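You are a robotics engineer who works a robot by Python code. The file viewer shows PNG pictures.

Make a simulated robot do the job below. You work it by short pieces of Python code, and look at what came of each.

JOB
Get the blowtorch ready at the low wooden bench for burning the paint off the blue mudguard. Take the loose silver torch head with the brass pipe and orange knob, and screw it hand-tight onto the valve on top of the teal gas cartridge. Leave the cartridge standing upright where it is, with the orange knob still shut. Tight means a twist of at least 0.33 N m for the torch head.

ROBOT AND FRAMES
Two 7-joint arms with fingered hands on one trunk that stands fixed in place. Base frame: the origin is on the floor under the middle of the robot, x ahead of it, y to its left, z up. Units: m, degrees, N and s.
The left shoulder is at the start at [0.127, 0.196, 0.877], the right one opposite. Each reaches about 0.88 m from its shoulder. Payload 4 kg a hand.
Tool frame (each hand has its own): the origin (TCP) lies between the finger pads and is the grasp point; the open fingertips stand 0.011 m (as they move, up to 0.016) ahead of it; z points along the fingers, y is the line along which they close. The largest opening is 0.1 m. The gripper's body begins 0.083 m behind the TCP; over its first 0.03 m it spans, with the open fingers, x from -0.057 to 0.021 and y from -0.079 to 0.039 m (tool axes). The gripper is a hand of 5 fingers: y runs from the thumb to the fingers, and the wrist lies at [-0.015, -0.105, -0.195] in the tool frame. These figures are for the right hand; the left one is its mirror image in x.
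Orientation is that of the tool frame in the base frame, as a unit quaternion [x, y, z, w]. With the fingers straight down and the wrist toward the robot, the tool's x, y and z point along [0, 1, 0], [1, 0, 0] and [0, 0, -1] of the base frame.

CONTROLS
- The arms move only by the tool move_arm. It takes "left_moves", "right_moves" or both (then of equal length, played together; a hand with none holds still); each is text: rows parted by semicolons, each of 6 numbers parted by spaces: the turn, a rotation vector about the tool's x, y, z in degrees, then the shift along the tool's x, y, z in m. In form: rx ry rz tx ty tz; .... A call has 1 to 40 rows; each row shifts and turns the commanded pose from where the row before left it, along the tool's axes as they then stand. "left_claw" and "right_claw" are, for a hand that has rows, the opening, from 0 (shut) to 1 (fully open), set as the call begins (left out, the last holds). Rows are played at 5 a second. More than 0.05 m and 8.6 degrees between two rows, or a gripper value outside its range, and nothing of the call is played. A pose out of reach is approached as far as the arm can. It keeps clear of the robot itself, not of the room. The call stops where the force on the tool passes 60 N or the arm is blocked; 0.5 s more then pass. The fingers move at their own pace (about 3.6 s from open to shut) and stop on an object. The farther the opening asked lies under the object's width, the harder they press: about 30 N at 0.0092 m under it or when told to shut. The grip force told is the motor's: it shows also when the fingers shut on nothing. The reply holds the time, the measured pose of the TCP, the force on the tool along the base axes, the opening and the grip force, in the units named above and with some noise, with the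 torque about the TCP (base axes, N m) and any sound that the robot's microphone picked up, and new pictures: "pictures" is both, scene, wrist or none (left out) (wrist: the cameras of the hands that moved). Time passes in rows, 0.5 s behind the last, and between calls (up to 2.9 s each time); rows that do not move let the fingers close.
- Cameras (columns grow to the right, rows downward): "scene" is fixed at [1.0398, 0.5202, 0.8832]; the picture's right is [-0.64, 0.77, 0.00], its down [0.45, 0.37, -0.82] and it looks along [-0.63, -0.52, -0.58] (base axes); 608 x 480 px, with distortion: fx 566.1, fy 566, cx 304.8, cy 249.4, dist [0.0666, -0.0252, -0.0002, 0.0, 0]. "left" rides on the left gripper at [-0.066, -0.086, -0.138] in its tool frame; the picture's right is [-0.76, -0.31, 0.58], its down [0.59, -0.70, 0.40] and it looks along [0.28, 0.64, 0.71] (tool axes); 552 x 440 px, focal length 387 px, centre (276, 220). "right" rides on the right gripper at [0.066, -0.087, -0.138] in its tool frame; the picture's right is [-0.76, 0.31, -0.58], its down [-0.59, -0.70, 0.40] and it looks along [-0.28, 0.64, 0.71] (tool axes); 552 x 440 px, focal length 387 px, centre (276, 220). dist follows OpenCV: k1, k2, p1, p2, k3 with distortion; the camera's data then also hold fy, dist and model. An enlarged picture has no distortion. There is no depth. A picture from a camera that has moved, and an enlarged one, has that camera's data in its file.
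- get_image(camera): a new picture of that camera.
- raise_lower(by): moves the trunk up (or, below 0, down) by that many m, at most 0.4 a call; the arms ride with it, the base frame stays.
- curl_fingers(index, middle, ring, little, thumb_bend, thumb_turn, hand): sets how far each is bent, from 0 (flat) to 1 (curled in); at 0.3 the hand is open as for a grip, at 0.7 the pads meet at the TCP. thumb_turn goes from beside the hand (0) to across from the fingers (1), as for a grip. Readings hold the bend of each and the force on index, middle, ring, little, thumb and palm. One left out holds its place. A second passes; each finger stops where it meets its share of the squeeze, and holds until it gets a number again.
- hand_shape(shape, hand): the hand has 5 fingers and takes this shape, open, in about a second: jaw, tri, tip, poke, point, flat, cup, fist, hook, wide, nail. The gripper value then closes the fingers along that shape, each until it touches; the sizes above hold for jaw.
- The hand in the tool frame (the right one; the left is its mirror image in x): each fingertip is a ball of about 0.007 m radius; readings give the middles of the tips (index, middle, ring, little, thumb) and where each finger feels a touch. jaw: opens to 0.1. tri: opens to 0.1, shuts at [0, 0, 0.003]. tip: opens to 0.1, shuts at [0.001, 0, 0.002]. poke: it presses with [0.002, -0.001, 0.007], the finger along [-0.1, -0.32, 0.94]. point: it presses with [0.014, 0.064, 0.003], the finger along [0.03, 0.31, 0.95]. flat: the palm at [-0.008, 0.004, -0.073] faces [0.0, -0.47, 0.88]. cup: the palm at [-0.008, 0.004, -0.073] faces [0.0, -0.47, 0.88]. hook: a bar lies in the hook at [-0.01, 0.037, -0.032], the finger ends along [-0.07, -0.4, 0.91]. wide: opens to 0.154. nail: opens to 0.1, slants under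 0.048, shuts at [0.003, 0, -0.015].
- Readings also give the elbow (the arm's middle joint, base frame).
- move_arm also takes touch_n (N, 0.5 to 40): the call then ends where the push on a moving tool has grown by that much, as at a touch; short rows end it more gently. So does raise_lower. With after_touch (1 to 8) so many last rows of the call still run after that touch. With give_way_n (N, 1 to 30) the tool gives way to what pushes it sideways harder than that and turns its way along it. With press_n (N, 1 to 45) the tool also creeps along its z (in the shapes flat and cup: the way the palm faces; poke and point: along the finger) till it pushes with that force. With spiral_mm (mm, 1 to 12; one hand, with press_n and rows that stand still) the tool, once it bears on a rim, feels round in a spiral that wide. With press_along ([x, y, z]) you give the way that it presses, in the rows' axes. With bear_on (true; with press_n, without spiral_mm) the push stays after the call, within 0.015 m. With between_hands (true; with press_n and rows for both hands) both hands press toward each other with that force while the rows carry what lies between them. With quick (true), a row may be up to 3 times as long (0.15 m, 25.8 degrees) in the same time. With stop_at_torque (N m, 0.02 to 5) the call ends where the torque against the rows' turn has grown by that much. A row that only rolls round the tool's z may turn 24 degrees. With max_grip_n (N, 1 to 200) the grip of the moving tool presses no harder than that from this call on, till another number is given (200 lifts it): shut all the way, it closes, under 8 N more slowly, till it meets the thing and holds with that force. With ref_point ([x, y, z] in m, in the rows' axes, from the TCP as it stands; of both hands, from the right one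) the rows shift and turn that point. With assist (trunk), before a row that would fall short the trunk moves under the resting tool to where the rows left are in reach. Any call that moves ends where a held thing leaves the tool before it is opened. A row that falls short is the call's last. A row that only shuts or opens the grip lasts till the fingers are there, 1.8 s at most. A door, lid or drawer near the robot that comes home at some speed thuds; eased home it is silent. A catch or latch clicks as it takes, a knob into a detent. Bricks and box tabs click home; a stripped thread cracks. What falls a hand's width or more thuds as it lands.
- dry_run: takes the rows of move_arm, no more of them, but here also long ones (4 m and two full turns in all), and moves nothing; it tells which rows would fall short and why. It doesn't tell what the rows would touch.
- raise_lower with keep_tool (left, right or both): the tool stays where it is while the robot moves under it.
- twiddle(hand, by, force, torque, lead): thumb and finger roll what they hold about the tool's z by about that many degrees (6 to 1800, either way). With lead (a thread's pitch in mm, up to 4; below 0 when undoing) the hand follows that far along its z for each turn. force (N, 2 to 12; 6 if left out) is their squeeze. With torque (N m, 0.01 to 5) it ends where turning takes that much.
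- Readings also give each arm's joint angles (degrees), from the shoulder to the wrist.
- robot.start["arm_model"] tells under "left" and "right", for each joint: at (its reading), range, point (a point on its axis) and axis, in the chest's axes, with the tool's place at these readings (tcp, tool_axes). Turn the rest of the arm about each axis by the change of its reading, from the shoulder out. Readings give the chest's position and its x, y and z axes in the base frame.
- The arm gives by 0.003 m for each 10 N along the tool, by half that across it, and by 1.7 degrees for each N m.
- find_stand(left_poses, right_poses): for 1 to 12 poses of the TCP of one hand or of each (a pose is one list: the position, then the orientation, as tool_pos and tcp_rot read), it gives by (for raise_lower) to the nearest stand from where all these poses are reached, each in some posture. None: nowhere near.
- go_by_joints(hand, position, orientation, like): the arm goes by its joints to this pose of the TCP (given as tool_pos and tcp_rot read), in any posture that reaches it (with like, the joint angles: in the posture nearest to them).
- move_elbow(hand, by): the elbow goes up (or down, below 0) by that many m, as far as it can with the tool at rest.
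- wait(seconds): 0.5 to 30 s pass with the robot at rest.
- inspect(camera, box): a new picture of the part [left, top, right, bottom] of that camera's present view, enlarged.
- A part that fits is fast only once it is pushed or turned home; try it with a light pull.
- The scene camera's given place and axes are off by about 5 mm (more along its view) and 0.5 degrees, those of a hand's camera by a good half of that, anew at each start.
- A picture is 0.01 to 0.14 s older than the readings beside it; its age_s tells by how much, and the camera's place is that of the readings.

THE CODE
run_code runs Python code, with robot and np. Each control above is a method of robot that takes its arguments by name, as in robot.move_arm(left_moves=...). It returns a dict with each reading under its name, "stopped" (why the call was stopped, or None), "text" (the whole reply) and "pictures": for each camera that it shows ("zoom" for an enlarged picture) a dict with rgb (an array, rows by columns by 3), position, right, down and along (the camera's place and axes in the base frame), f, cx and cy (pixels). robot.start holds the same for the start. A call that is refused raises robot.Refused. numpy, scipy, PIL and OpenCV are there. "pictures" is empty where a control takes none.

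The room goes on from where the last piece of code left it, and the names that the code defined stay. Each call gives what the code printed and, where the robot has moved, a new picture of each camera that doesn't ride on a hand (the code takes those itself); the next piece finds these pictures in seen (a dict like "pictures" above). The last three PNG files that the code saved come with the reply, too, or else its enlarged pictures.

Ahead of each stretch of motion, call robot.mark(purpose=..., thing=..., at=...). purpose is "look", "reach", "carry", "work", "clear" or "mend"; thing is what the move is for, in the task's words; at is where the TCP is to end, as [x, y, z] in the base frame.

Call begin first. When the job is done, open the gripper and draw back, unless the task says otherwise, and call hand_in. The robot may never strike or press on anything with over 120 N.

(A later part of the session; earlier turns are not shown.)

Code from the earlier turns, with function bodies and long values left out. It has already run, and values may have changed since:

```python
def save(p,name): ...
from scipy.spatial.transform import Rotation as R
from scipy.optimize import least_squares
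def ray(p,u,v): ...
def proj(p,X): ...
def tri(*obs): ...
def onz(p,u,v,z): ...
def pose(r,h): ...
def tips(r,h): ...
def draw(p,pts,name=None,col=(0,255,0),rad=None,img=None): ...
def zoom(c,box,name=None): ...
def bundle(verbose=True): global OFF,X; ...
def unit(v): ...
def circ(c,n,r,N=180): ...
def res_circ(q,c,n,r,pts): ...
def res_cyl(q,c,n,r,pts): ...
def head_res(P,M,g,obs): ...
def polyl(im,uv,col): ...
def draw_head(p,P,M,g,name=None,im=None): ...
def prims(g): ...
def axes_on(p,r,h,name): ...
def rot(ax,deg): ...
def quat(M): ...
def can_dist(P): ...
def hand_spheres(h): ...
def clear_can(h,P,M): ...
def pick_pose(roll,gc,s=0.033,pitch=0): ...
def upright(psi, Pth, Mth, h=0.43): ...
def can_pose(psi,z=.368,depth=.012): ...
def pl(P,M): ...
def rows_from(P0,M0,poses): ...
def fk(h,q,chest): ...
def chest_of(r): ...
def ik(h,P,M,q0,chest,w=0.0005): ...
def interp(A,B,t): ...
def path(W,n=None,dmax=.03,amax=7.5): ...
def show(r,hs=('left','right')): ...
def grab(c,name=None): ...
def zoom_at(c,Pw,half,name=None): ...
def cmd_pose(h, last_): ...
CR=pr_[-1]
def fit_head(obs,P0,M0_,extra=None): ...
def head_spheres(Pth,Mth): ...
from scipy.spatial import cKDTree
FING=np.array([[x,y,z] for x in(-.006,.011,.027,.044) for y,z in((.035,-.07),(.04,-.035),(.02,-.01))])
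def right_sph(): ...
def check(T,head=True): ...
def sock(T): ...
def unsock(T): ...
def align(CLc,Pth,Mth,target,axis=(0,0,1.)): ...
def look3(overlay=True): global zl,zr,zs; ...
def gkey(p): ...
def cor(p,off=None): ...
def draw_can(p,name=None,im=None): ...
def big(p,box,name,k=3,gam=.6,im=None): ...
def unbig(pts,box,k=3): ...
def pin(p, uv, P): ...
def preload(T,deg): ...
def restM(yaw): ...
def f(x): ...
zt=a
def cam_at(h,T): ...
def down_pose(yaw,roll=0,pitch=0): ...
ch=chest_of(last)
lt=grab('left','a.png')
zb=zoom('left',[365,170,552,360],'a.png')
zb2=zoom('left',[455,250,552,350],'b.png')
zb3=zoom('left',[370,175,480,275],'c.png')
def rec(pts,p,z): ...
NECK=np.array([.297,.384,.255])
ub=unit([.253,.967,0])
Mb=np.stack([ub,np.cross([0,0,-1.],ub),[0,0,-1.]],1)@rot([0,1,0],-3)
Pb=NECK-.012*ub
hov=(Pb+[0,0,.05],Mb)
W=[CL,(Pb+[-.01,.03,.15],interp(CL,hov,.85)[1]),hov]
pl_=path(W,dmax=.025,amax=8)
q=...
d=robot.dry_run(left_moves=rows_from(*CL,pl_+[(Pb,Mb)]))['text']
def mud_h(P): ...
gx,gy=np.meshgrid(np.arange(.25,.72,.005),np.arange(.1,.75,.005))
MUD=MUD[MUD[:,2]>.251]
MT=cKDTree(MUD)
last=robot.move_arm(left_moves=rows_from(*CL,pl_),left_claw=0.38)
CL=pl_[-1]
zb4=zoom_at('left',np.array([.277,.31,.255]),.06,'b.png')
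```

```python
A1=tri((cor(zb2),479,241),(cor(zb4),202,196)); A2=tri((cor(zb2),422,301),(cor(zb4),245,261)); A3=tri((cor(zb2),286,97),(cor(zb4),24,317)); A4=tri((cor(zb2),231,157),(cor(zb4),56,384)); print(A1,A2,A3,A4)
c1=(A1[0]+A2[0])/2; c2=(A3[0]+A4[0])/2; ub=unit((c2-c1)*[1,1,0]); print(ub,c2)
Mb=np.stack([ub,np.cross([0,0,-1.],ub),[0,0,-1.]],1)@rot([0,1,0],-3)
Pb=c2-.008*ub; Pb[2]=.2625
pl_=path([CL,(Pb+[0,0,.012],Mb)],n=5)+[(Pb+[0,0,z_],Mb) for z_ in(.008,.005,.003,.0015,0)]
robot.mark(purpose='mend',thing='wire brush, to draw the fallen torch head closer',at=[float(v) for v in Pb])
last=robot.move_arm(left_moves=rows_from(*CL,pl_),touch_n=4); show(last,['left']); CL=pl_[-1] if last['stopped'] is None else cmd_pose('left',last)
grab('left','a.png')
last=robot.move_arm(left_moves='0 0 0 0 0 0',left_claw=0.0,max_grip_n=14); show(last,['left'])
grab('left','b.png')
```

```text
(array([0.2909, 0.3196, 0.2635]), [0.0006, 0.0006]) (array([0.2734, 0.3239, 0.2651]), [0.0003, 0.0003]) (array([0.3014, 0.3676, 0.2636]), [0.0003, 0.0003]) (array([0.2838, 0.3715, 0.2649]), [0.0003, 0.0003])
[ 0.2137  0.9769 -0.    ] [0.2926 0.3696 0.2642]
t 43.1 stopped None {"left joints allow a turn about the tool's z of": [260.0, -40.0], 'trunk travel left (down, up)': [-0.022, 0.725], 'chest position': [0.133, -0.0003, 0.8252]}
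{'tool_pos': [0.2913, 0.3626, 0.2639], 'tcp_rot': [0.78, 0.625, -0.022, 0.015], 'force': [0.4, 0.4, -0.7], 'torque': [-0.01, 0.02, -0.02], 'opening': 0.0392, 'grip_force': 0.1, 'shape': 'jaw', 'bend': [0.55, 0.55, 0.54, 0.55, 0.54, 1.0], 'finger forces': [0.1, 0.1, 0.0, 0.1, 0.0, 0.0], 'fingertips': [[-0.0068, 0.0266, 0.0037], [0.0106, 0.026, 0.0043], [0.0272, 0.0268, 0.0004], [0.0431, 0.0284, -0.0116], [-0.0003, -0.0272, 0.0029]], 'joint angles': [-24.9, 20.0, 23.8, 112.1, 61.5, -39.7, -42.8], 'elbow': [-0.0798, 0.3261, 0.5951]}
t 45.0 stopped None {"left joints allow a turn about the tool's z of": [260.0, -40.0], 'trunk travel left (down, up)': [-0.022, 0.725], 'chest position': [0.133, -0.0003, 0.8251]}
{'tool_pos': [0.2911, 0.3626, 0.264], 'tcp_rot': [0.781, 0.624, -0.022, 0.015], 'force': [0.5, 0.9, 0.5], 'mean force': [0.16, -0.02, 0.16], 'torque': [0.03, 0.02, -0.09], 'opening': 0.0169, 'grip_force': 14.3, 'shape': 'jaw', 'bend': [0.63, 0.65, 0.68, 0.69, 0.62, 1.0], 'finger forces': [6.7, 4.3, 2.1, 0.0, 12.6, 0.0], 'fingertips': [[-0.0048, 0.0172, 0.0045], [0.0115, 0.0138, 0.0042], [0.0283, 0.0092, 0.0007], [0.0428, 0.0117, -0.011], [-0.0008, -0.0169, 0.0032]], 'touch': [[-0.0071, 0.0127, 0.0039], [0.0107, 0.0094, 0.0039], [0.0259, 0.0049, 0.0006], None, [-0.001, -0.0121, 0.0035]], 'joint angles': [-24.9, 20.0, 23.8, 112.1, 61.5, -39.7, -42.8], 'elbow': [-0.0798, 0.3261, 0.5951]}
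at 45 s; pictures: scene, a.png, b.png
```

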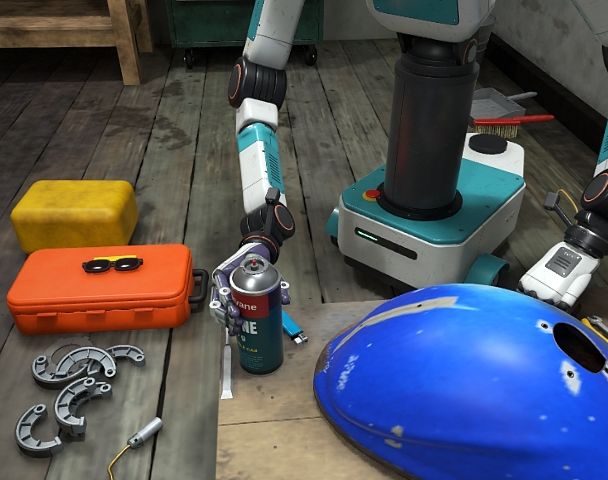

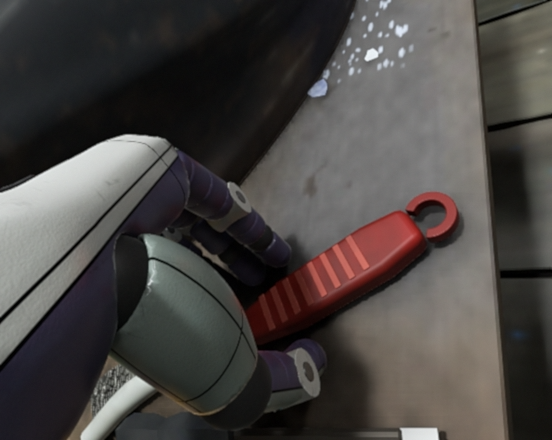

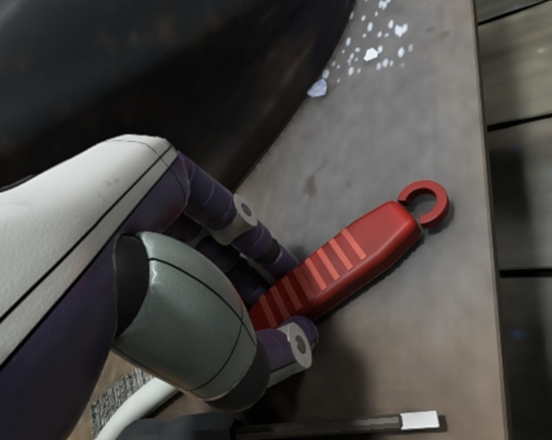

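```python
BR_PICK=CL
zb5=zoom_at('left',np.array([.285,.32,.258]),.06)
tgt=(CL[0]+[0,0,.05],CL[1]); pl_=path([CL,tgt],n=8)
robot.mark(purpose='mend',thing='wire brush, to draw the fallen torch head closer',at=[float(v) for v in tgt[0]])
last=robot.move_arm(left_moves=rows_from(*CL,pl_),right_moves='; '.join(['0 0 0 0 0 0']*8),right_claw=1.0); show(last); CL=tgt
lt3=grab('left','a.png'); zb6=zoom_at('left',np.array([.285,.32,.308]),.06,'b.png'); grab('right','c.png')
```

```text
t 46.9 stopped None {"left joints allow a turn about the tool's z of": [210.0, -40.0], "right joints allow a turn about the tool's z of": [10.0, -50.0], 'trunk travel left (down, up)': [-0.022, 0.725], 'chest position': [0.133, -0.0003, 0.8251]}
{'tool_pos': [0.2907, 0.362, 0.313], 'tcp_rot': [0.778, 0.628, -0.022, 0.014], 'force': [-0.2, 0.7, 0.4], 'torque': [0.0, 0.01, -0.01], 'opening': 0.0159, 'grip_force': 13.9, 'shape': 'jaw', 'bend': [0.63, 0.65, 0.69, 0.69, 0.63, 1.0], 'finger forces': [6.7, 4.4, 0.8, 0.1, 11.6, 0.0], 'fingertips': [[-0.0062, 0.0164, 0.0038], [0.0109, 0.0127, 0.0036], [0.0279, 0.0086, 0.0009], [0.0428, 0.0117, -0.011], [-0.0016, -0.0159, 0.0018]], 'touch': [[-0.0066, 0.0119, 0.0032], [0.0095, 0.0085, 0.0038], [0.0268, 0.003, 0.0015], None, [-0.0013, -0.0108, 0.0036]], 'joint angles': [-29.3, 20.3, 28.3, 121.4, 59.7, -43.9, -35.9], 'elbow': [-0.094, 0.3297, 0.6159]}
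{'tool_pos': [0.6239, 0.0951, 0.3674], 'tcp_rot': [0.586, 0.396, 0.587, -0.395], 'force': [0.4, -0.1, 0.0], 'torque': [-0.02, -0.02, 0.02], 'opening': 0.0992, 'grip_force': 0.0, 'shape': 'jaw', 'bend': [0.3, 0.3, 0.29, 0.31, 0.28, 0.98], 'finger forces': [0.1, 0.0, 0.0, 0.1, 0.0, 0.0], 'fingertips': [[0.0059, 0.0562, 0.0004], [-0.0112, 0.0567, 0.0036], [-0.0279, 0.0578, 0.0004], [-0.0428, 0.053, -0.0195], [-0.0004, -0.0578, 0.0036]], 'joint angles': [41.0, 13.2, -57.0, 70.5, 61.2, 26.7, 52.8], 'elbow': [0.2542, -0.2506, 0.4918]}
at 47 s; pictures: scene, a.png, b.png, c.png
```

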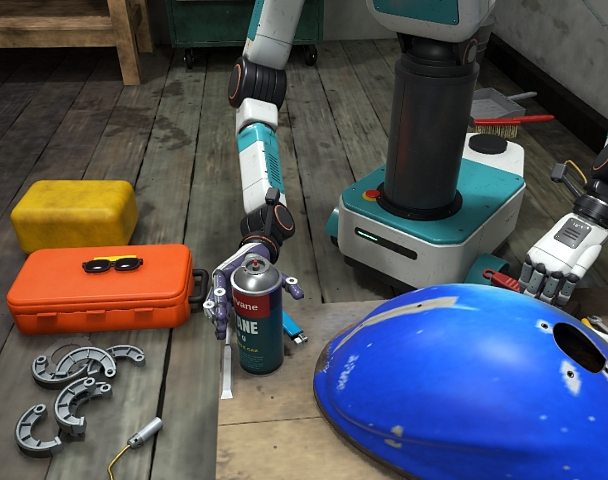

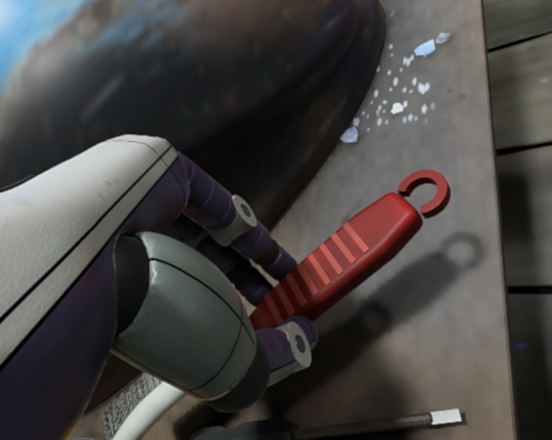

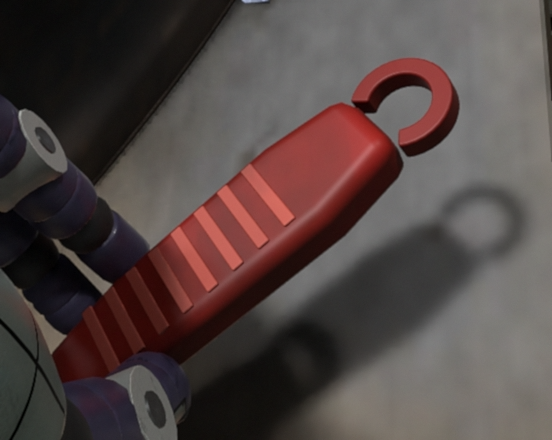

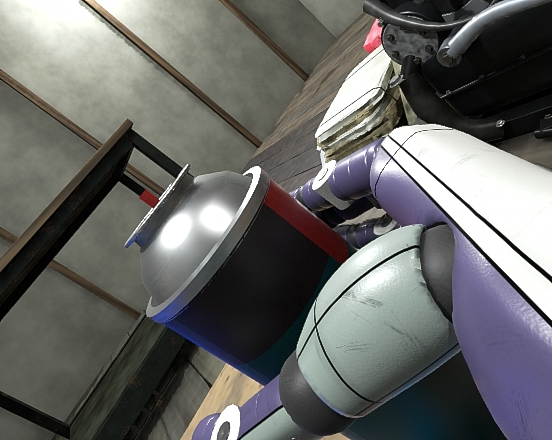

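```python
vb=np.cross(ub,[0,0,1.]); BM0=np.stack([vb,ub,[0,0,1.]],1)   # x: bristle side, y: toward tip, z: ribbed face
butt=onz(cor(zb4),330,172,.2625); BP0=c1+((butt-c1)@ub)*ub; BP0[2]=.257; print('butt',BP0)
def loc(p,u,v,z): return BM0.T@(onz(cor(p),u,v,z)-BP0)
BF={'r1a':loc(zb4,202,196,.2645),'r1b':loc(zb4,245,261,.2645),'r4a':loc(zb4,124,249,.2645),'r4b':loc(zb4,162,315,.2645),'r7a':loc(zb4,48,300,.2645),'r8a':loc(zb4,24,317,.2645),'r8b':loc(zb4,56,384,.2645),
 'ring':loc(zb4,364,152,.259),'gapb':loc(zb4,361,190,.259),'gapa':loc(zb4,320,144,.259),
 'tip':loc(zb3,82,117,.257),'br1':loc(zb3,171,46,.257),'br2':loc(zb3,408,216,.257),'neck':loc(zb3,480,402,.257),'mid':loc(zb3,300,240,.257)}
print(BF)
def fit_pts(obs,model,P0,M0_):
    def f(x):
        M=R.from_rotvec(x[3:]).as_matrix()@M0_; out=[]
        for p,n,u,v in obs:
            q=cor(p); Pw=x[:3]+M@model[n]; out.append((proj(q,Pw)[0]-(u,v))*((Pw-q['position'])@q['along'])/q['f']/.0005)
        return np.concatenate(out)
    s=least_squares(f,np.r_[P0,0,0,0],x_scale=[.001]*3+[.02]*3,loss='soft_l1'); C=np.sqrt(np.diag(np.linalg.pinv(s.jac.T@s.jac))); print('cost',round(s.cost,1),len(s.fun),C[:3],np.degrees(C[3:]))
    return s.x[:3],R.from_rotvec(s.x[3:]).as_matrix()@M0_
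BP,BM=fit_pts([(zb6,'r1a',248,167),(zb6,'r1b',289,224),(zb6,'r4a',176,229),(zb6,'r4b',213,288),(zb6,'r7a',89,309),(zb6,'ring',405,101),(zb6,'gapb',402,138),(zb6,'gapa',360,103)],BF,BP0+[0,0,.05],BM0)
Ptb=CL[1].T@(BP-CL[0]); Mtb=CL[1].T@BM; print(Ptb,Mtb)
zsb=zoom_at('scene',BP+BM@[0,.02,0],.06,'a.png')
```

```text
butt [0.2769 0.2975 0.257 ]
{'r1a': array([0.0089, 0.0241, 0.0075]), 'r1b': array([-0.0085,  0.0249,  0.0075]), 'r4a': array([0.0089, 0.045 , 0.0075]), 'r4b': array([-0.0086,  0.0457,  0.0075]), 'r7a': array([0.009 , 0.0663, 0.0075]), 'r8a': array([0.0088, 0.0733, 0.0075]), 'r8b': array([-0.0086,  0.0737,  0.0075]), 'ring': array([-0.0007, -0.0082,  0.002 ]), 'gapb': array([-0.0071, -0.0026,  0.002 ]), 'gapa': array([ 0.0062, -0.0026,  0.002 ]), 'tip': array([-0.0012,  0.2027,  0.    ]), 'br1': array([0.0253, 0.1967, 0.    ]), 'br2': array([0.0258, 0.1292, 0.    ]), 'neck': array([0.0013, 0.0899, 0.    ]), 'mid': array([0.0065, 0.1442, 0.    ])}
cost 10.8 16 [0.0012 0.0003 0.0018] [2.4967 3.3746 1.7846]
[-0.069   0.004   0.0015] [[ 0.2161  0.9679 -0.1287]
 [ 0.9754 -0.2082  0.0722]
 [ 0.0431 -0.1411 -0.9891]]
at 47 s; pictures: a.png
```

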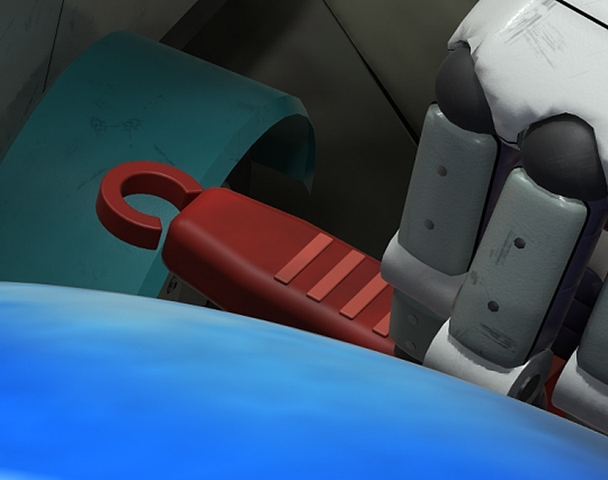

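```python
BP,BM=fit_pts([(zb6,'r1a',248,167),(zb6,'r1b',289,224),(zb6,'r4a',176,229),(zb6,'r4b',213,288),(zb6,'r7a',89,309),(zb6,'ring',405,101),(zb6,'gapb',402,138),(zb6,'gapa',360,103),(zsb,'r1a',280,281),(zsb,'r1b',327,236),(zsb,'ring',149,196),(zsb,'r4a',378,332)],BF,BP,BM)
Ptb=CL[1].T@(BP-CL[0]); Mtb=CL[1].T@BM; print(Ptb,Mtb)
def right_on_brush(B,side,s=.026):
    z=B[1][:,1]; y=side*B[1][:,2]; M=np.stack([np.cross(y,z),y,z],1)
    return B[0]+B[1]@[0,s,0]-M@[-.0025,0,.003],M
ch=chest_of(last); out=[]
qL0=np.array(last['left_joint angles']); qR0=np.array(last['right_joint angles'])
for side in (1,-1):
  for yaw in (0,-30):
    for roll in (20,0,-30,-60):
      for pitch in (0,25,-25):
        TLh=(np.array([.52,.07,.55]),down_pose(yaw,roll,pitch)); B=(TLh[0]+TLh[1]@Ptb,TLh[1]@Mtb); TRh=right_on_brush(B,side)
        ql,e1,a1=ik('left',*TLh,np.array([30,30,-20,120,30,-80,35.]),ch); qr,e2,a2=ik('right',*TRh,np.array([20,30,-20,110,30,-20,30.]),ch)
        print(side,yaw,roll,pitch,ql.round(0),round(a1,1),qr.round(0),round(a2,1),TRh[1][:,2].round(2),TRh[1][:,1].round(2))
```

```text
cost 28.8 24 [0.0005 0.0002 0.0007] [1.321  2.2225 0.9201]
[-0.0692  0.007   0.0058] [[ 0.1381  0.9904 -0.0105]
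 [ 0.9883 -0.1371  0.0665]
 [ 0.0644 -0.0196 -0.9977]]
1 0 20 0 [  73.   30.  -50.  125.   46. -115.   66.] 0.0 [ 48.  31. -55.  84.   4.  63.  71.] 0.0 [-0.12  0.99  0.07] [ 0.4  -0.01  0.91]
1 0 20 25 [ 106.   24.  -90.  117.   62. -115.   84.] 0.0 [ 46.  12. -49.  58.   8.  92.  72.] 0.1 [-0.12  0.87  0.48] [ 0.4  -0.4   0.82]
1 0 20 -25 [  48.   23.  -18.  128.   48. -106.   49.] 0.0 [ 30.   6.  -6. 104. 105. -71. -51.] 0.0 [-0.12  0.93 -0.36] [0.4  0.38 0.83]
1 0 0 0 [  54.   23.  -41.  138.   12. -115.   50.] 0.0 [ 53.  28. -55.  76.  -3.  76.  61.] 0.0 [-0.14  0.99  0.02] [ 0.07 -0.01  1.  ]
1 0 0 25 [  38.   -9.  -35.  129.  -44. -115.   -2.] 0.0 [ 52.   8. -49.  47.   2. 105.  58.] 0.1 [-0.14  0.89  0.44] [ 0.07 -0.43  0.9 ]
1 0 0 -25 [ 36.  23. -19. 140.  27. -94.  49.] 0.0 [ 37.   5.  -5.  96. 108. -85. -68.] 0.0 [-0.14  0.91 -0.4 ] [0.07 0.41 0.91]
1 0 -30 0 [ 25.  19. -40. 144. -31. -80.  39.] 0.3 [ 61.  26. -57.  70. -14.  88.  43.] 0.0 [-0.13  0.99 -0.05] [-0.44 -0.01  0.9 ]
1 0 -30 25 [ 36.  18. -54. 139. -43. -94.  25.] 0.0 [ 62.  10. -59.  42.  -3. 115.  29.] 0.6 [-0.13  0.92  0.37] [-0.44 -0.39  0.81]
1 0 -30 -25 [ 11.  12. -22. 144. -13. -58.  44.] 0.7 [  47.    4.   -8.   88.  108. -101.  -90.] 0.0 [-0.13  0.88 -0.47] [-0.44  0.37  0.82]
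1 0 -60 0 [ 22.  33. -54. 133. -76. -62.  79.] 0.1 [ 68.  28. -60.  72. -26.  92.  23.] 0.0 [-0.09  0.99 -0.11] [-0.83 -0.01  0.56]
1 0 -60 25 [ 24.  33. -56. 134. -73. -61.  52.] 0.0 [ 64.  13. -55.  48. -20. 113.   4.] 0.1 [-0.09  0.94  0.32] [-0.83 -0.24  0.5 ]
1 0 -60 -25 [ 20.  32. -52. 132. -77. -63. 105.] 0.1 [ 81.  34. -68.  86. -35.  78.  45.] 0.0 [-0.09  0.85 -0.52] [-0.83  0.23  0.51]
1 -30 20 0 [  65.   24.  -38.  124.   45. -115.   29.] 0.0 [ 25.  28. -42. 102.  12.  45.  38.] 0.0 [0.39 0.92 0.07] [ 0.34 -0.21  0.91]
1 -30 20 25 [  92.   28.  -77.  126.   44. -115.   50.] 0.0 [ 31.  11. -42.  73.  10.  82.  44.] 0.0 [0.33 0.81 0.48] [ 0.15 -0.54  0.82]
1 -30 20 -25 [  56.   24.  -22.  116.   64. -107.   24.] 0.0 [ 26.  39. -41. 124.  24.   7.  29.] 0.0 [ 0.36  0.86 -0.36] [0.54 0.12 0.83]
1 -30 0 0 [ 51.  28. -31. 137.  33. -99.  24.] 0.0 [ 31.  31. -45.  99.   4.  52.  33.] 0.0 [0.38 0.93 0.02] [ 0.05 -0.04  1.  ]
1 -30 0 25 [  56.   24.  -50.  139.    5. -112.   17.] 0.0 [ 36.  13. -43.  69.   3.  88.  31.] 0.0 [0.33 0.84 0.44] [-0.16 -0.41  0.9 ]
1 -30 0 -25 [ 43.  30. -17. 129.  57. -87.  24.] 0.0 [ 40.  47. -53. 120.  12.  16.  34.] 0.0 [ 0.33  0.85 -0.4 ] [0.26 0.32 0.91]
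1 -30 -30 0 [ 24.  35. -24. 144.  14. -56.  21.] 0.1 [ 41.  36. -49.  98.  -9.  55.  22.] 0.0 [ 0.38  0.92 -0.05] [-0.39  0.21  0.9 ]
1 -30 -30 25 [ 28.  34. -38. 144. -11. -62.  12.] 0.5 [ 41.  19. -45.  72.  -8.  88.  10.] 0.0 [0.35 0.86 0.37] [-0.58 -0.12  0.81]
1 -30 -30 -25 [ 19.  34. -12. 139.  39. -48.  23.] 0.0 [ 59.  51. -65. 116. -11.  26.  42.] 0.0 [ 0.33  0.82 -0.47] [-0.2   0.54  0.82]
1 -30 -60 0 [  4.  28. -17. 133.   6.  -5.  12.] 0.0 [ 50.  42. -53. 103. -23.  52.  13.] 0.0 [ 0.42  0.9  -0.11] [-0.72  0.41  0.56]
1 -30 -60 25 [  5.  31. -20. 134.  -7.  -6.   1.] 0.0 [ 44.  27. -47.  82. -19.  79. -10.] 0.0 [0.4  0.86 0.32] [-0.84  0.2   0.5 ]
1 -30 -60 -25 [  2.  24. -14. 132.  18.  -5.  23.] 0.0 [ 73.  51. -72. 115. -35.  34.  48.] 0.0 [ 0.35  0.78 -0.52] [-0.61  0.61  0.51]
-1 0 20 0 [  73.   30.  -50.  125.   46. -115.   66.] 0.0 [ 54.  27. -33. 102.  96. -89. 140.] 0.0 [-0.12  0.99  0.07] [-0.4   0.01 -0.91]
-1 0 20 25 [ 106.   24.  -90.  117.   62. -115.   84.] 0.0 [ 45.  20. -27.  88. 109. -86. 114.] 0.0 [-0.12  0.87  0.48] [-0.4   0.4  -0.82]
-1 0 20 -25 [  48.   23.  -18.  128.   48. -106.   49.] 0.0 [  64.   21.  -35.  107.   83. -108.  163.] 0.0 [-0.12  0.93 -0.36] [-0.4  -0.38 -0.83]
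-1 0 0 0 [  54.   23.  -41.  138.   12. -115.   50.] 0.0 [ 49.  27. -29. 110.  84. -85. 130.] 0.0 [-0.14  0.99  0.02] [-0.07  0.01 -1.  ]
-1 0 0 25 [  38.   -9.  -35.  129.  -44. -115.   -2.] 0.0 [ 40.  22. -25.  97. 102. -75. 103.] 0.0 [-0.14  0.89  0.44] [-0.07  0.43 -0.9 ]
-1 0 0 -25 [ 36.  23. -19. 140.  27. -94.  49.] 0.0 [  58.   14.  -27.  114.   65. -115.  146.] 0.0 [-0.14  0.91 -0.4 ] [-0.07 -0.41 -0.91]
-1 0 -30 0 [ 25.  19. -40. 144. -31. -80.  39.] 0.3 [ 39.  24. -22. 120.  66. -77. 110.] 0.0 [-0.13  0.99 -0.05] [ 0.44  0.01 -0.9 ]
-1 0 -30 25 [ 36.  18. -54. 139. -43. -94.  25.] 0.0 [ 31.  22. -21. 107.  92. -59.  83.] 0.0 [-0.13  0.92  0.37] [ 0.44  0.39 -0.81]
-1 0 -30 -25 [ 11.  12. -22. 144. -13. -58.  44.] 0.7 [  48.    6.  -21.  124.   41. -115.  113.] 0.0 [-0.13  0.88 -0.47] [ 0.44 -0.37 -0.82]
-1 0 -60 0 [ 22.  33. -54. 133. -76. -62.  79.] 0.1 [ 29.  22. -19. 125.  56. -60.  84.] 0.0 [-0.09  0.99 -0.11] [ 0.83  0.01 -0.56]
-1 0 -60 25 [ 24.  33. -56. 134. -73. -61.  52.] 0.0 [ 21.  17. -17. 110.  91. -44.  54.] 0.0 [-0.09  0.94  0.32] [ 0.83  0.24 -0.5 ]
-1 0 -60 -25 [ 20.  32. -52. 132. -77. -63. 105.] 0.1 [ 40.  10. -22. 132.  33. -96.  88.] 0.0 [-0.09  0.85 -0.52] [ 0.83 -0.23 -0.51]
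-1 -30 20 0 [  65.   24.  -38.  124.   45. -115.   29.] 0.0 [ 29.  18. -17. 127.  67. -80. 163.] 0.0 [0.39 0.92 0.07] [-0.34  0.21 -0.91]
-1 -30 20 25 [  92.   28.  -77.  126.   44. -115.   50.] 0.0 [ 23.  25. -24. 113.  96. -52. 125.] 0.0 [0.33 0.81 0.48] [-0.15  0.54 -0.82]
-1 -30 20 -25 [  56.   24.  -22.  116.   64. -107.   24.] 0.0 [  38.    1.  -14.  128.   50. -115.  172.] 5.9 [ 0.36  0.86 -0.36] [-0.54 -0.12 -0.83]
-1 -30 0 0 [ 51.  28. -31. 137.  33. -99.  24.] 0.0 [ 22.   1.  -9. 133.  46. -93. 141.] 0.0 [0.38 0.93 0.02] [-0.05  0.04 -1.  ]
-1 -30 0 25 [  56.   24.  -50.  139.    5. -112.   17.] 0.0 [ 17.  18. -18. 120.  77. -50. 119.] 0.0 [0.33 0.84 0.44] [ 0.16  0.41 -0.9 ]
-1 -30 0 -25 [ 43.  30. -17. 129.  57. -87.  24.] 0.0 [  46.   10.  -26.  132.   45. -115.  172.] 0.4 [ 0.33  0.85 -0.4 ] [-0.26 -0.32 -0.91]
-1 -30 -30 0 [ 24.  35. -24. 144.  14. -56.  21.] 0.1 [ 13. -12. -10. 139.  23. -86. 107.] 0.0 [ 0.38  0.92 -0.05] [ 0.39 -0.21 -0.9 ]
-1 -30 -30 25 [ 28.  34. -38. 144. -11. -62.  12.] 0.5 [  6.   5. -13. 125.  57. -44.  97.] 0.0 [0.35 0.86 0.37] [ 0.58  0.12 -0.81]
-1 -30 -30 -25 [ 19.  34. -12. 139.  39. -48.  23.] 0.0 [  42.    7.  -32.  138.   20. -115.  145.] 0.1 [ 0.33  0.82 -0.47] [ 0.2  -0.54 -0.82]
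-1 -30 -60 0 [  4.  28. -17. 133.   6.  -5.  12.] 0.0 [  2. -15. -14. 140.  14. -61.  79.] 0.0 [ 0.42  0.9  -0.11] [ 0.72 -0.41 -0.56]
-1 -30 -60 25 [  5.  31. -20. 134.  -7.  -6.   1.] 0.0 [  1.   2. -17. 124.  54. -22.  67.] 0.0 [0.4  0.86 0.32] [ 0.84 -0.2  -0.5 ]
-1 -30 -60 -25 [  2.  24. -14. 132.  18.  -5.  23.] 0.0 [ 16. -23. -24. 142. -18. -95.  79.] 0.0 [ 0.35  0.78 -0.52] [ 0.61 -0.61 -0.51]
at 47 s; pictures: none, as the robot has not moved
```

```python
def sph(h,T,r_=None):
    C,r,n=hand_spheres(h); F=FING.copy(); F=np.r_[F,[[0,-.04,-.025],[0,-.03,0],[-.006,.03,0],[.027,.03,0]]]
    if h=='right': F[:,0]*=-1
    return np.r_[C,F]@T[1].T+T[0],np.r_[r,[.012]*len(F)]
BS_=np.array([[0,y,0] for y in np.arange(-.008,.2,.015)]+[[.018,y,0] for y in (.135,.16,.19)])
def brush_sph(B): return BS_@B[1].T+B[0],np.full(len(BS_),.011)
def gap(A,B): return float((np.linalg.norm(A[0][:,None]-B[0][None],axis=2)-A[1][:,None]-B[1][None]).min())
CORN=np.array([.576,-.043]); E1=unit([-.468,.473]); E2=np.array([E1[1],-E1[0]])
def bench_dist(P):
    d=P[:,:2]-CORN; a=d@E1; b=d@E2
    return np.linalg.norm(np.c_[np.maximum(np.maximum(-a,a-.665),0),np.maximum(np.maximum(-b,b-.425),0),np.maximum(P[:,2]-.25,0)],axis=1)
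def env(A): return np.array([(can_dist(A[0])-A[1]).min(),(MT.query(A[0])[0]-A[1]).min(),(bench_dist(A[0])-A[1]).min()]).round(3)
TLh=(np.array([.45,0.0,.43]),down_pose(-22,-5,-10)); B=(TLh[0]+TLh[1]@Ptb,TLh[1]@Mtb); TRh=right_on_brush(B,1); preR=(TRh[0]-.07*TRh[1][:,2],TRh[1])
WL=[CL,(np.array([.295,.26,.335]),interp(CL,TLh,.2)[1]),(np.array([.35,.09,.365]),interp(CL,TLh,.6)[1]),TLh]
WR=[CR,(CR[0]-.06*CR[1][:,2],CR[1]),(np.array([.52,-.09,.42]),interp(CR,preR,.6)[1]),preR]
pl_=path(WL,dmax=.024); pr_=path(WR,n=len(pl_)-3); pr_+=[pr_[-1]]*3
for a_,b_ in zip(pl_,pr_):
    Bs=brush_sph((a_[0]+a_[1]@Ptb,a_[1]@Mtb)); print(a_[0],b_[0],env(sph('left',a_)),env(Bs),env(sph('right',b_)),round(gap(sph('left',a_),sph('right',b_)),3),round(gap(Bs,sph('right',b_)),3))
print(robot.dry_run(left_moves=rows_from(*CL,pl_+[TLh]),right_moves=rows_from(*CR,pr_+[TRh]))['text'])
```

```text
[0.291  0.3543 0.3143] [0.6202 0.0881 0.368 ] [0.34  0.036 0.051] [0.342 0.044 0.043] [-0.012  0.064  0.061] 0.334 0.312
[0.2912 0.3393 0.3178] [0.6136 0.0707 0.368 ] [0.33  0.039 0.054] [0.335 0.045 0.047] [-0.012  0.076  0.061] 0.331 0.311
[0.2919 0.3168 0.3229] [0.6028 0.045  0.368 ] [0.316 0.044 0.059] [0.324 0.046 0.051] [0.006 0.096 0.061] 0.325 0.308
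[0.2929 0.2943 0.3279] [0.591  0.0198 0.3697] [0.302 0.049 0.064] [0.315 0.046 0.055] [0.03  0.117 0.064] 0.318 0.307
[0.2942 0.2718 0.3326] [ 0.5799 -0.005   0.3755] [0.289 0.055 0.069] [0.307 0.048 0.059] [0.055 0.14  0.072] 0.312 0.305
[0.296  0.2492 0.337 ] [ 0.571  -0.0245  0.3823] [0.276 0.061 0.073] [0.3   0.05  0.063] [0.075 0.16  0.084] 0.304 0.297
[0.2993 0.2267 0.3407] [ 0.5634 -0.0399  0.3891] [0.263 0.067 0.077] [0.292 0.051 0.066] [0.091 0.176 0.096] 0.292 0.287
[0.3042 0.2044 0.344 ] [ 0.556  -0.0532  0.3958] [0.25  0.071 0.08 ] [0.284 0.051 0.068] [0.105 0.191 0.11 ] 0.279 0.274
[0.3103 0.1824 0.347 ] [ 0.5483 -0.0648  0.4024] [0.238 0.076 0.083] [0.276 0.05  0.071] [0.118 0.204 0.124] 0.265 0.26
[0.3176 0.1607 0.3501] [ 0.5399 -0.0752  0.409 ] [0.225 0.081 0.086] [0.263 0.05  0.073] [0.13  0.217 0.138] 0.248 0.243
[0.3258 0.1394 0.3535] [ 0.5298 -0.0842  0.4154] [0.211 0.086 0.09 ] [0.246 0.05  0.076] [0.141 0.229 0.148] 0.23 0.225
[0.335  0.1187 0.3574] [ 0.5166 -0.0915  0.4213] [0.196 0.092 0.095] [0.229 0.05  0.079] [0.152 0.239 0.158] 0.209 0.202
[0.3452 0.0986 0.3624] [ 0.5002 -0.0977  0.4267] [0.181 0.099 0.102] [0.212 0.05  0.083] [0.164 0.249 0.169] 0.186 0.177
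[0.3566 0.0796 0.3689] [ 0.4815 -0.1031  0.4317] [0.166 0.106 0.109] [0.196 0.051 0.089] [0.178 0.26  0.182] 0.163 0.148
[0.3697 0.0626 0.377 ] [ 0.4612 -0.1074  0.4364] [0.151 0.112 0.118] [0.179 0.052 0.096] [0.193 0.27  0.195] 0.142 0.118
[0.3842 0.0473 0.3864] [ 0.4397 -0.1102  0.4407] [0.136 0.118 0.127] [0.161 0.053 0.104] [0.209 0.28  0.208] 0.124 0.088
[0.3997 0.0335 0.3965] [ 0.425  -0.1111  0.4434] [0.122 0.124 0.136] [0.142 0.055 0.114] [0.221 0.286 0.217] 0.108 0.062
[0.4159 0.0211 0.4073] [ 0.4175 -0.1112  0.4447] [0.11  0.132 0.146] [0.123 0.06  0.124] [0.226 0.289 0.221] 0.099 0.042
[0.4327 0.01   0.4185] [ 0.4175 -0.1112  0.4447] [0.1   0.141 0.157] [0.102 0.066 0.134] [0.226 0.289 0.221] 0.089 0.03
[0.4442 0.0032 0.4261] [ 0.4175 -0.1112  0.4447] [0.095 0.147 0.164] [0.089 0.071 0.141] [0.226 0.289 0.221] 0.085 0.026
[ 0.45 -0.    0.43] [ 0.4175 -0.1112  0.4447] [0.094 0.151 0.167] [0.082 0.074 0.145] [0.226 0.289 0.221] 0.083 0.026
every row is in reach
left fingertips at the last pose, as now bent (base frame): [[0.463, -0.012, 0.429], [0.466, 0.004, 0.426], [0.469, 0.022, 0.426], [0.477, 0.037, 0.435], [0.435, 0.004, 0.427]]
right fingertips at the last pose, as now bent (base frame): [[0.431, -0.034, 0.488], [0.448, -0.034, 0.488], [0.464, -0.041, 0.49], [0.473, -0.066, 0.488], [0.433, -0.051, 0.375]]
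at 47 s; pictures: scene
```

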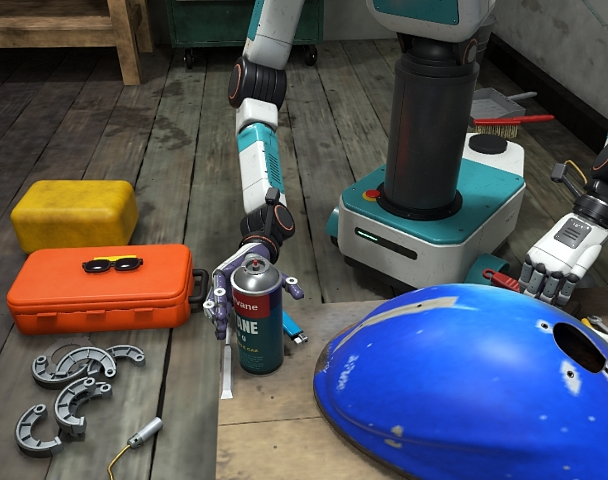

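```python
BR_PATH=[CL]+pl_
robot.mark(purpose='mend',thing='wire brush, to draw the fallen torch head closer',at=[float(v) for v in TLh[0]])
last=robot.move_arm(left_moves=rows_from(*CL,pl_),right_moves=rows_from(*CR,pr_)); show(last); CL=pl_[-1]; CR=pr_[-1]
B=(CL[0]+CL[1]@Ptb,CL[1]@Mtb)
def draw_brush(p,B,name):
    return draw(cor(p),np.array(list(BF.values()))@B[1].T+B[0],name,rad=.0007)
hl=zoom_at('left',B[0]+B[1]@[0,.025,0],.06); hr=zoom_at('right',B[0]+B[1]@[0,.05,0],.08); hs=zoom_at('scene',B[0]+B[1]@[0,.09,0],.11)
draw_brush(hl,B,'a.png');draw_brush(hr,B,'b.png');draw_brush(hs,B,'c.png')
```

```text
t 51.6 stopped None {"left joints allow a turn about the tool's z of": [310.0, -40.0], "right joints allow a turn about the tool's z of": [140.0, -360.0], 'trunk travel left (down, up)': [-0.022, 0.725], 'chest position': [0.1332, -0.0005, 0.8249]}
{'tool_pos': [0.451, -0.0017, 0.4313], 'tcp_rot': [0.823, 0.559, -0.049, 0.085], 'force': [0.5, 0.5, -0.2], 'torque': [-0.02, 0.01, 0.04], 'opening': 0.0158, 'grip_force': 13.5, 'shape': 'jaw', 'bend': [0.64, 0.65, 0.69, 0.69, 0.62, 1.0], 'finger forces': [6.6, 5.3, 1.2, 0.0, 12.3, 0.0], 'fingertips': [[-0.0062, 0.0164, 0.0038], [0.0109, 0.0127, 0.0036], [0.0274, 0.0095, -0.0002], [0.0428, 0.0117, -0.011], [0.0002, -0.0163, 0.002]], 'touch': [[-0.0056, 0.0114, 0.0031], [0.0098, 0.0079, 0.0044], [0.0248, 0.0037, 0.002], None, [-0.0008, -0.0117, 0.0035]], 'joint angles': [17.0, 13.2, -31.4, 135.1, 4.5, -77.3, 18.3], 'elbow': [0.1216, 0.2593, 0.4775]}
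{'tool_pos': [0.4209, -0.1118, 0.4451], 'tcp_rot': [0.094, 0.758, 0.64, 0.079], 'force': [-0.5, -0.7, -0.1], 'torque': [-0.01, 0.02, 0.0], 'opening': 0.0992, 'grip_force': 0.1, 'shape': 'jaw', 'bend': [0.3, 0.3, 0.29, 0.31, 0.28, 0.98], 'finger forces': [0.1, 0.0, 0.0, 0.0, 0.0, 0.0], 'fingertips': [[0.0059, 0.0562, 0.0004], [-0.0112, 0.0567, 0.0036], [-0.0279, 0.0578, 0.0004], [-0.0428, 0.053, -0.0195], [-0.0004, -0.0578, 0.0036]], 'joint angles': [35.9, 53.5, -63.5, 88.5, 10.9, 74.6, 25.9], 'elbow': [0.201, -0.4554, 0.5965]}
at 52 s; pictures: scene, a.png, b.png, c.png
```

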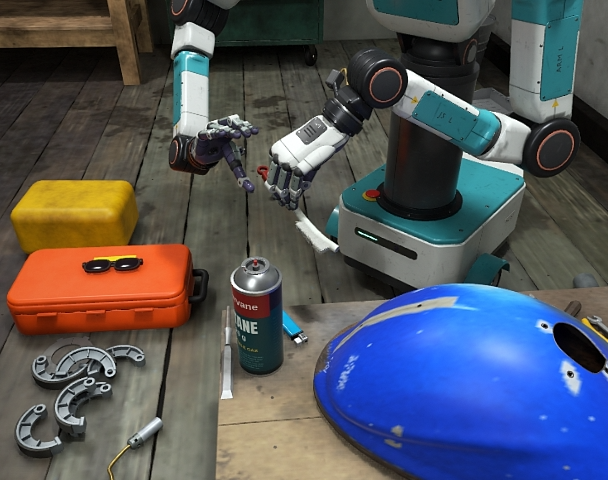

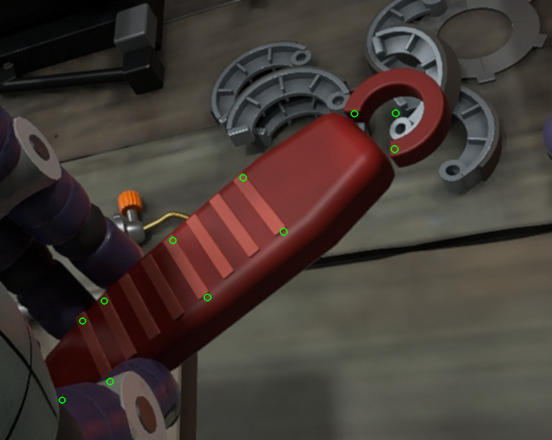

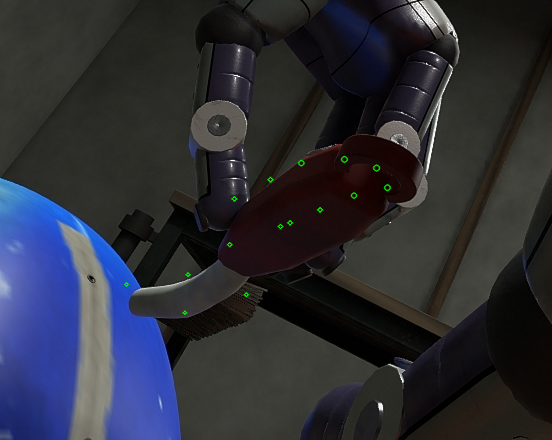

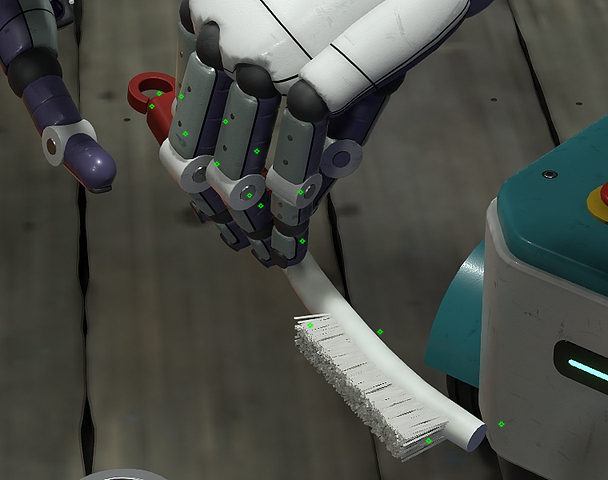

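```python
CL=cmd_pose('left',last); CR=cmd_pose('right',last)
B=fit_pts([(hl,'r1a',243,174),(hl,'r1b',283,231),(hl,'r4a',171,235),(hl,'r4b',206,294),(hl,'r7a',85,314),(hl,'ring',397,111),(hl,'gapb',393,148),(hl,'gapa',353,112),(hs,'ring',151,88),(hs,'tip',477,438),(hs,'br1',408,446),(hs,'br2',298,330),(hr,'tip',135,303),(hr,'ring',379,159)],BF,*B)
Ptb=CL[1].T@(B[0]-CL[0]); Mtb=CL[1].T@B[1]; print(Ptb,Mtb)
draw_brush(hl,B,'a.png');draw_brush(hr,B,'b.png'); lf2=grab('left'); zlf=zoom_at('left',np.array([.8,-.09,.015]),.11,'c.png')
```

```text
left rms 0.00027 dP [-0.0013  0.0014 -0.0008] dR [ 0.107  -0.0624  0.0703]
right rms 0.00027 dP [-0.0032  0.     -0.0007] dR [ 0.0323 -0.1594  0.1556]
cost 30.1 28 [0.0003 0.0002 0.0004] [0.5791 2.0039 0.4145]
[-0.0691  0.0071  0.0047] [[ 0.1025  0.9947  0.01  ]
 [ 0.9946 -0.1023 -0.0186]
 [-0.0175  0.0118 -0.9998]]
at 52 s; pictures: scene, a.png, b.png, c.png
```

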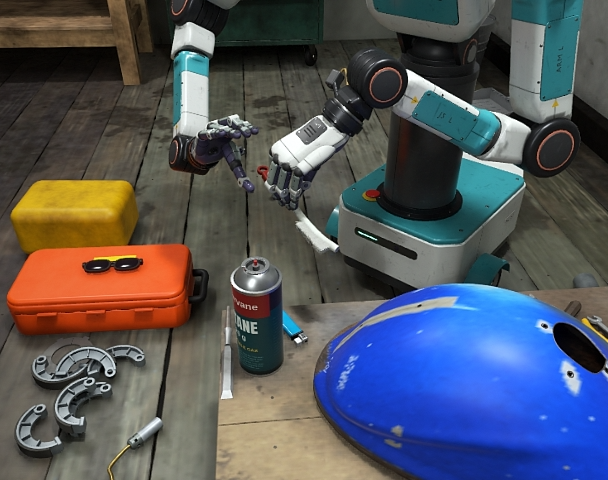

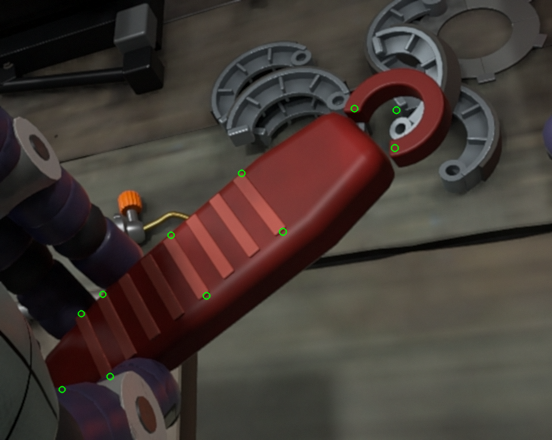

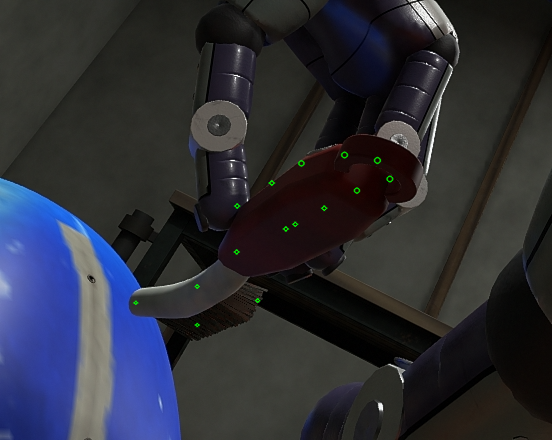

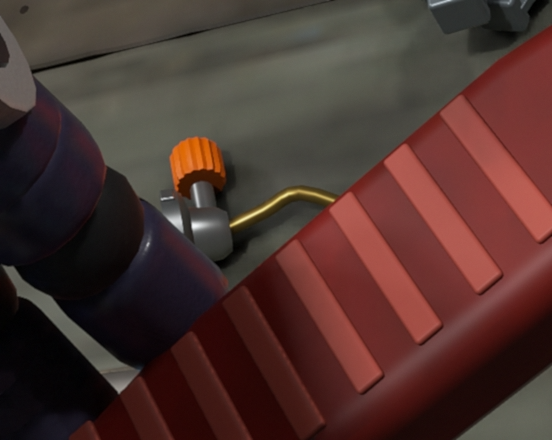

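```python
def right_on_brush(B,s=.027,skew=14):
    z=B[1][:,1]; y=B[1][:,2]; M=np.stack([np.cross(y,z),y,z],1)@rot([0,1,0],-skew)
    return B[0]+B[1]@[0,s,0]-M@[-.002,0,.003],M
TRh=right_on_brush(B); print(TRh[1].T@B[1][:,1])
TRh=(TRh[0]-[.0015,0,0],TRh[1])
pr_=path([CR,(TRh[0]-.04*B[1][:,1],interp(CR,TRh,.8)[1]),TRh],n=11)
print([round(gap(sph('left',CL),sph('right',T_)),3) for T_ in pr_])
robot.mark(purpose='mend',thing='wire brush, to draw the fallen torch head closer',at=[float(v) for v in TRh[0]])
last=robot.move_arm(right_moves=rows_from(*CR,pr_),right_claw=.28); show(last); CR=pr_[-1]
hl=zoom_at('left',B[0]+B[1]@[0,.025,0],.06,'a.png'); hr=zoom_at('right',B[0]+B[1]@[0,.04,0],.06,'b.png'); hs=zoom_at('scene',B[0]+B[1]@[0,.03,0],.07,'c.png')
print((tips(last,'right')-B[0])@B[1])
```

```text
[0.2419 0.     0.9703]
[0.083, 0.082, 0.079, 0.075, 0.069, 0.06, 0.051, 0.041, 0.032, 0.025, 0.022]
t 54.2 stopped None {"right joints allow a turn about the tool's z of": [150.0, -180.0], 'trunk travel left (down, up)': [-0.022, 0.725], 'chest position': [0.1332, -0.0004, 0.8249]}
{'tool_pos': [0.4509, -0.0014, 0.4312], 'tcp_rot': [0.823, 0.559, -0.048, 0.085], 'force': [0.5, 0.0, -1.0], 'torque': [0.0, 0.01, -0.01], 'opening': 0.0158, 'grip_force': 14.4, 'shape': 'jaw', 'bend': [0.64, 0.67, 0.7, 0.69, 0.62, 1.0], 'finger forces': [6.4, 5.4, 0.9, 0.0, 12.1, 0.1], 'fingertips': [[-0.0062, 0.0164, 0.0038], [0.0107, 0.0123, 0.0033], [0.0266, 0.0084, -0.0003], [0.0428, 0.0117, -0.011], [-0.0003, -0.0175, 0.0031]], 'touch': [[-0.0056, 0.0111, 0.0024], [0.0098, 0.0068, 0.0031], [0.0255, 0.0028, 0.0013], None, [-0.0006, -0.0124, 0.0034]], 'joint angles': [16.9, 13.2, -31.4, 135.1, 4.5, -77.2, 18.3], 'elbow': [0.1216, 0.2593, 0.4775]}
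{'tool_pos': [0.4339, -0.042, 0.4319], 'tcp_rot': [0.148, 0.749, 0.611, 0.209], 'force': [0.5, -0.9, 0.0], 'torque': [0.03, 0.0, -0.01], 'opening': 0.0267, 'grip_force': 0.0, 'shape': 'jaw', 'bend': [0.59, 0.59, 0.59, 0.58, 0.59, 1.0], 'finger forces': [0.1, 0.0, 0.0, 0.0, 0.0, 0.0], 'fingertips': [[0.0059, 0.0214, 0.0044], [-0.0108, 0.0213, 0.004], [-0.027, 0.0217, 0.001], [-0.0427, 0.0241, -0.0117], [0.0001, -0.0231, 0.0028]], 'joint angles': [29.0, 45.0, -58.6, 93.5, 13.4, 61.2, 6.2], 'elbow': [0.1784, -0.4191, 0.5564]}
[[-0.0089  0.0312  0.0201]
 [ 0.0073  0.0268  0.0201]
 [ 0.0223  0.02    0.0205]
 [ 0.0345  0.004   0.023 ]
 [-0.0034  0.0283 -0.0244]]
at 54 s; pictures: scene, a.png, b.png, c.png
```

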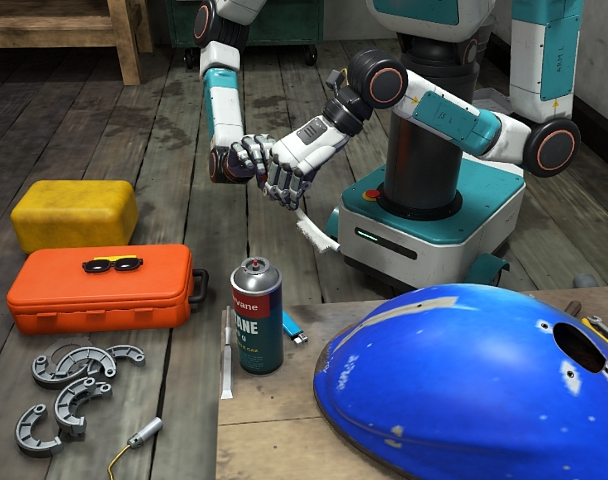

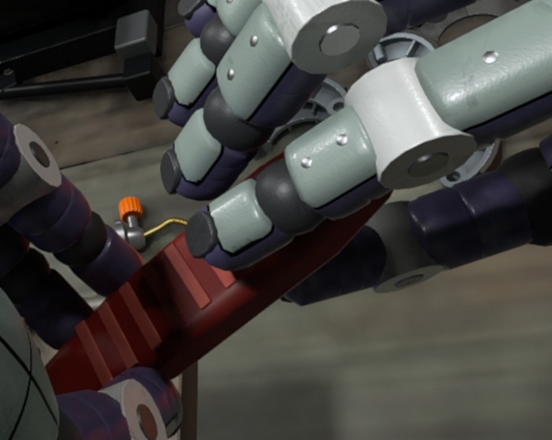

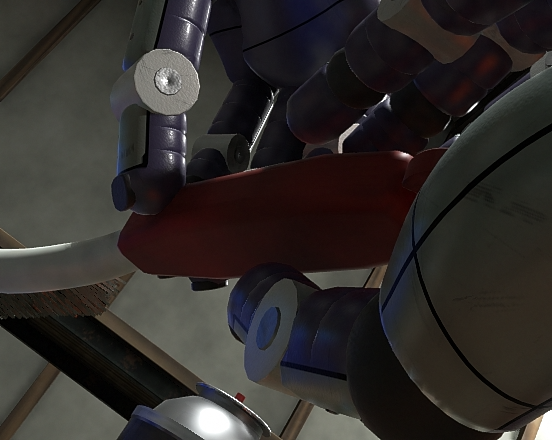

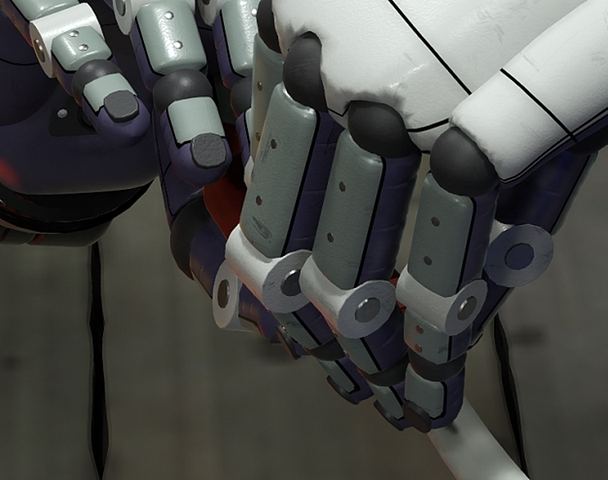

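```python
tgt=(CR[0]+B[1]@[.0008,0,.001],CR[1])
last=robot.move_arm(right_moves=rows_from(*CR,[tgt]*7),right_claw=0.0,max_grip_n=16); show(last); CR=tgt
hl=zoom_at('left',B[0]+B[1]@[0,.025,0],.06,'a.png'); hr=zoom_at('right',B[0]+B[1]@[0,.04,0],.06,'b.png')
print((tips(last,'right')-B[0])@B[1])
```

```text
t 56.1 stopped None {"right joints allow a turn about the tool's z of": [150.0, -180.0], 'trunk travel left (down, up)': [-0.022, 0.725], 'chest position': [0.1332, -0.0004, 0.8249]}
{'tool_pos': [0.451, -0.0014, 0.4314], 'tcp_rot': [0.823, 0.559, -0.051, 0.084], 'force': [-0.2, 0.3, 0.2], 'mean force': [-0.11, 0.09, -0.04], 'torque': [-0.01, 0.04, -0.01], 'opening': 0.0158, 'grip_force': 14.3, 'shape': 'jaw', 'bend': [0.64, 0.67, 0.7, 0.69, 0.62, 1.0], 'finger forces': [6.7, 5.4, 0.6, 0.0, 12.2, 0.0], 'fingertips': [[-0.0062, 0.0164, 0.0038], [0.0107, 0.0123, 0.0033], [0.0266, 0.0084, -0.0003], [0.0428, 0.0117, -0.011], [-0.0003, -0.0175, 0.0031]], 'touch': [[-0.0061, 0.0112, 0.0022], [0.0102, 0.0075, 0.0034], [0.0235, 0.0036, -0.0005], None, [-0.0007, -0.012, 0.003]], 'joint angles': [17.0, 13.2, -31.3, 135.1, 4.6, -77.2, 18.3], 'elbow': [0.1216, 0.2593, 0.4775]}
{'tool_pos': [0.4351, -0.0416, 0.4345], 'tcp_rot': [0.148, 0.748, 0.611, 0.21], 'force': [0.5, 1.0, 0.1], 'mean force': [-0.16, 0.08, 0.01], 'torque': [0.01, -0.05, 0.02], 'opening': 0.0065, 'grip_force': 16.3, 'shape': 'jaw', 'bend': [0.67, 0.67, 0.7, 0.7, 0.66, 1.0], 'finger forces': [8.0, 6.9, 0.1, 0.0, 15.7, 0.0], 'fingertips': [[0.0059, 0.0115, 0.0029], [-0.0113, 0.0094, 0.0038], [-0.0274, 0.0064, 0.0016], [-0.0435, 0.0083, -0.0125], [-0.0006, -0.0132, 0.003]], 'touch': [[0.0065, 0.0058, 0.0033], [-0.0113, 0.0057, 0.0044], None, None, [0.0002, -0.0082, 0.002]], 'joint angles': [29.1, 45.1, -58.5, 93.6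, 13.4, 61.2, 6.3], 'elbow': [0.1784, -0.4191, 0.5564]}
[[-0.0079  0.0299  0.0128]
 [ 0.009   0.0267  0.0108]
 [ 0.0241  0.0207  0.0078]
 [ 0.0364  0.0031  0.0098]
 [-0.0014  0.0285 -0.0119]]
at 56 s; pictures: scene, a.png, b.png
```

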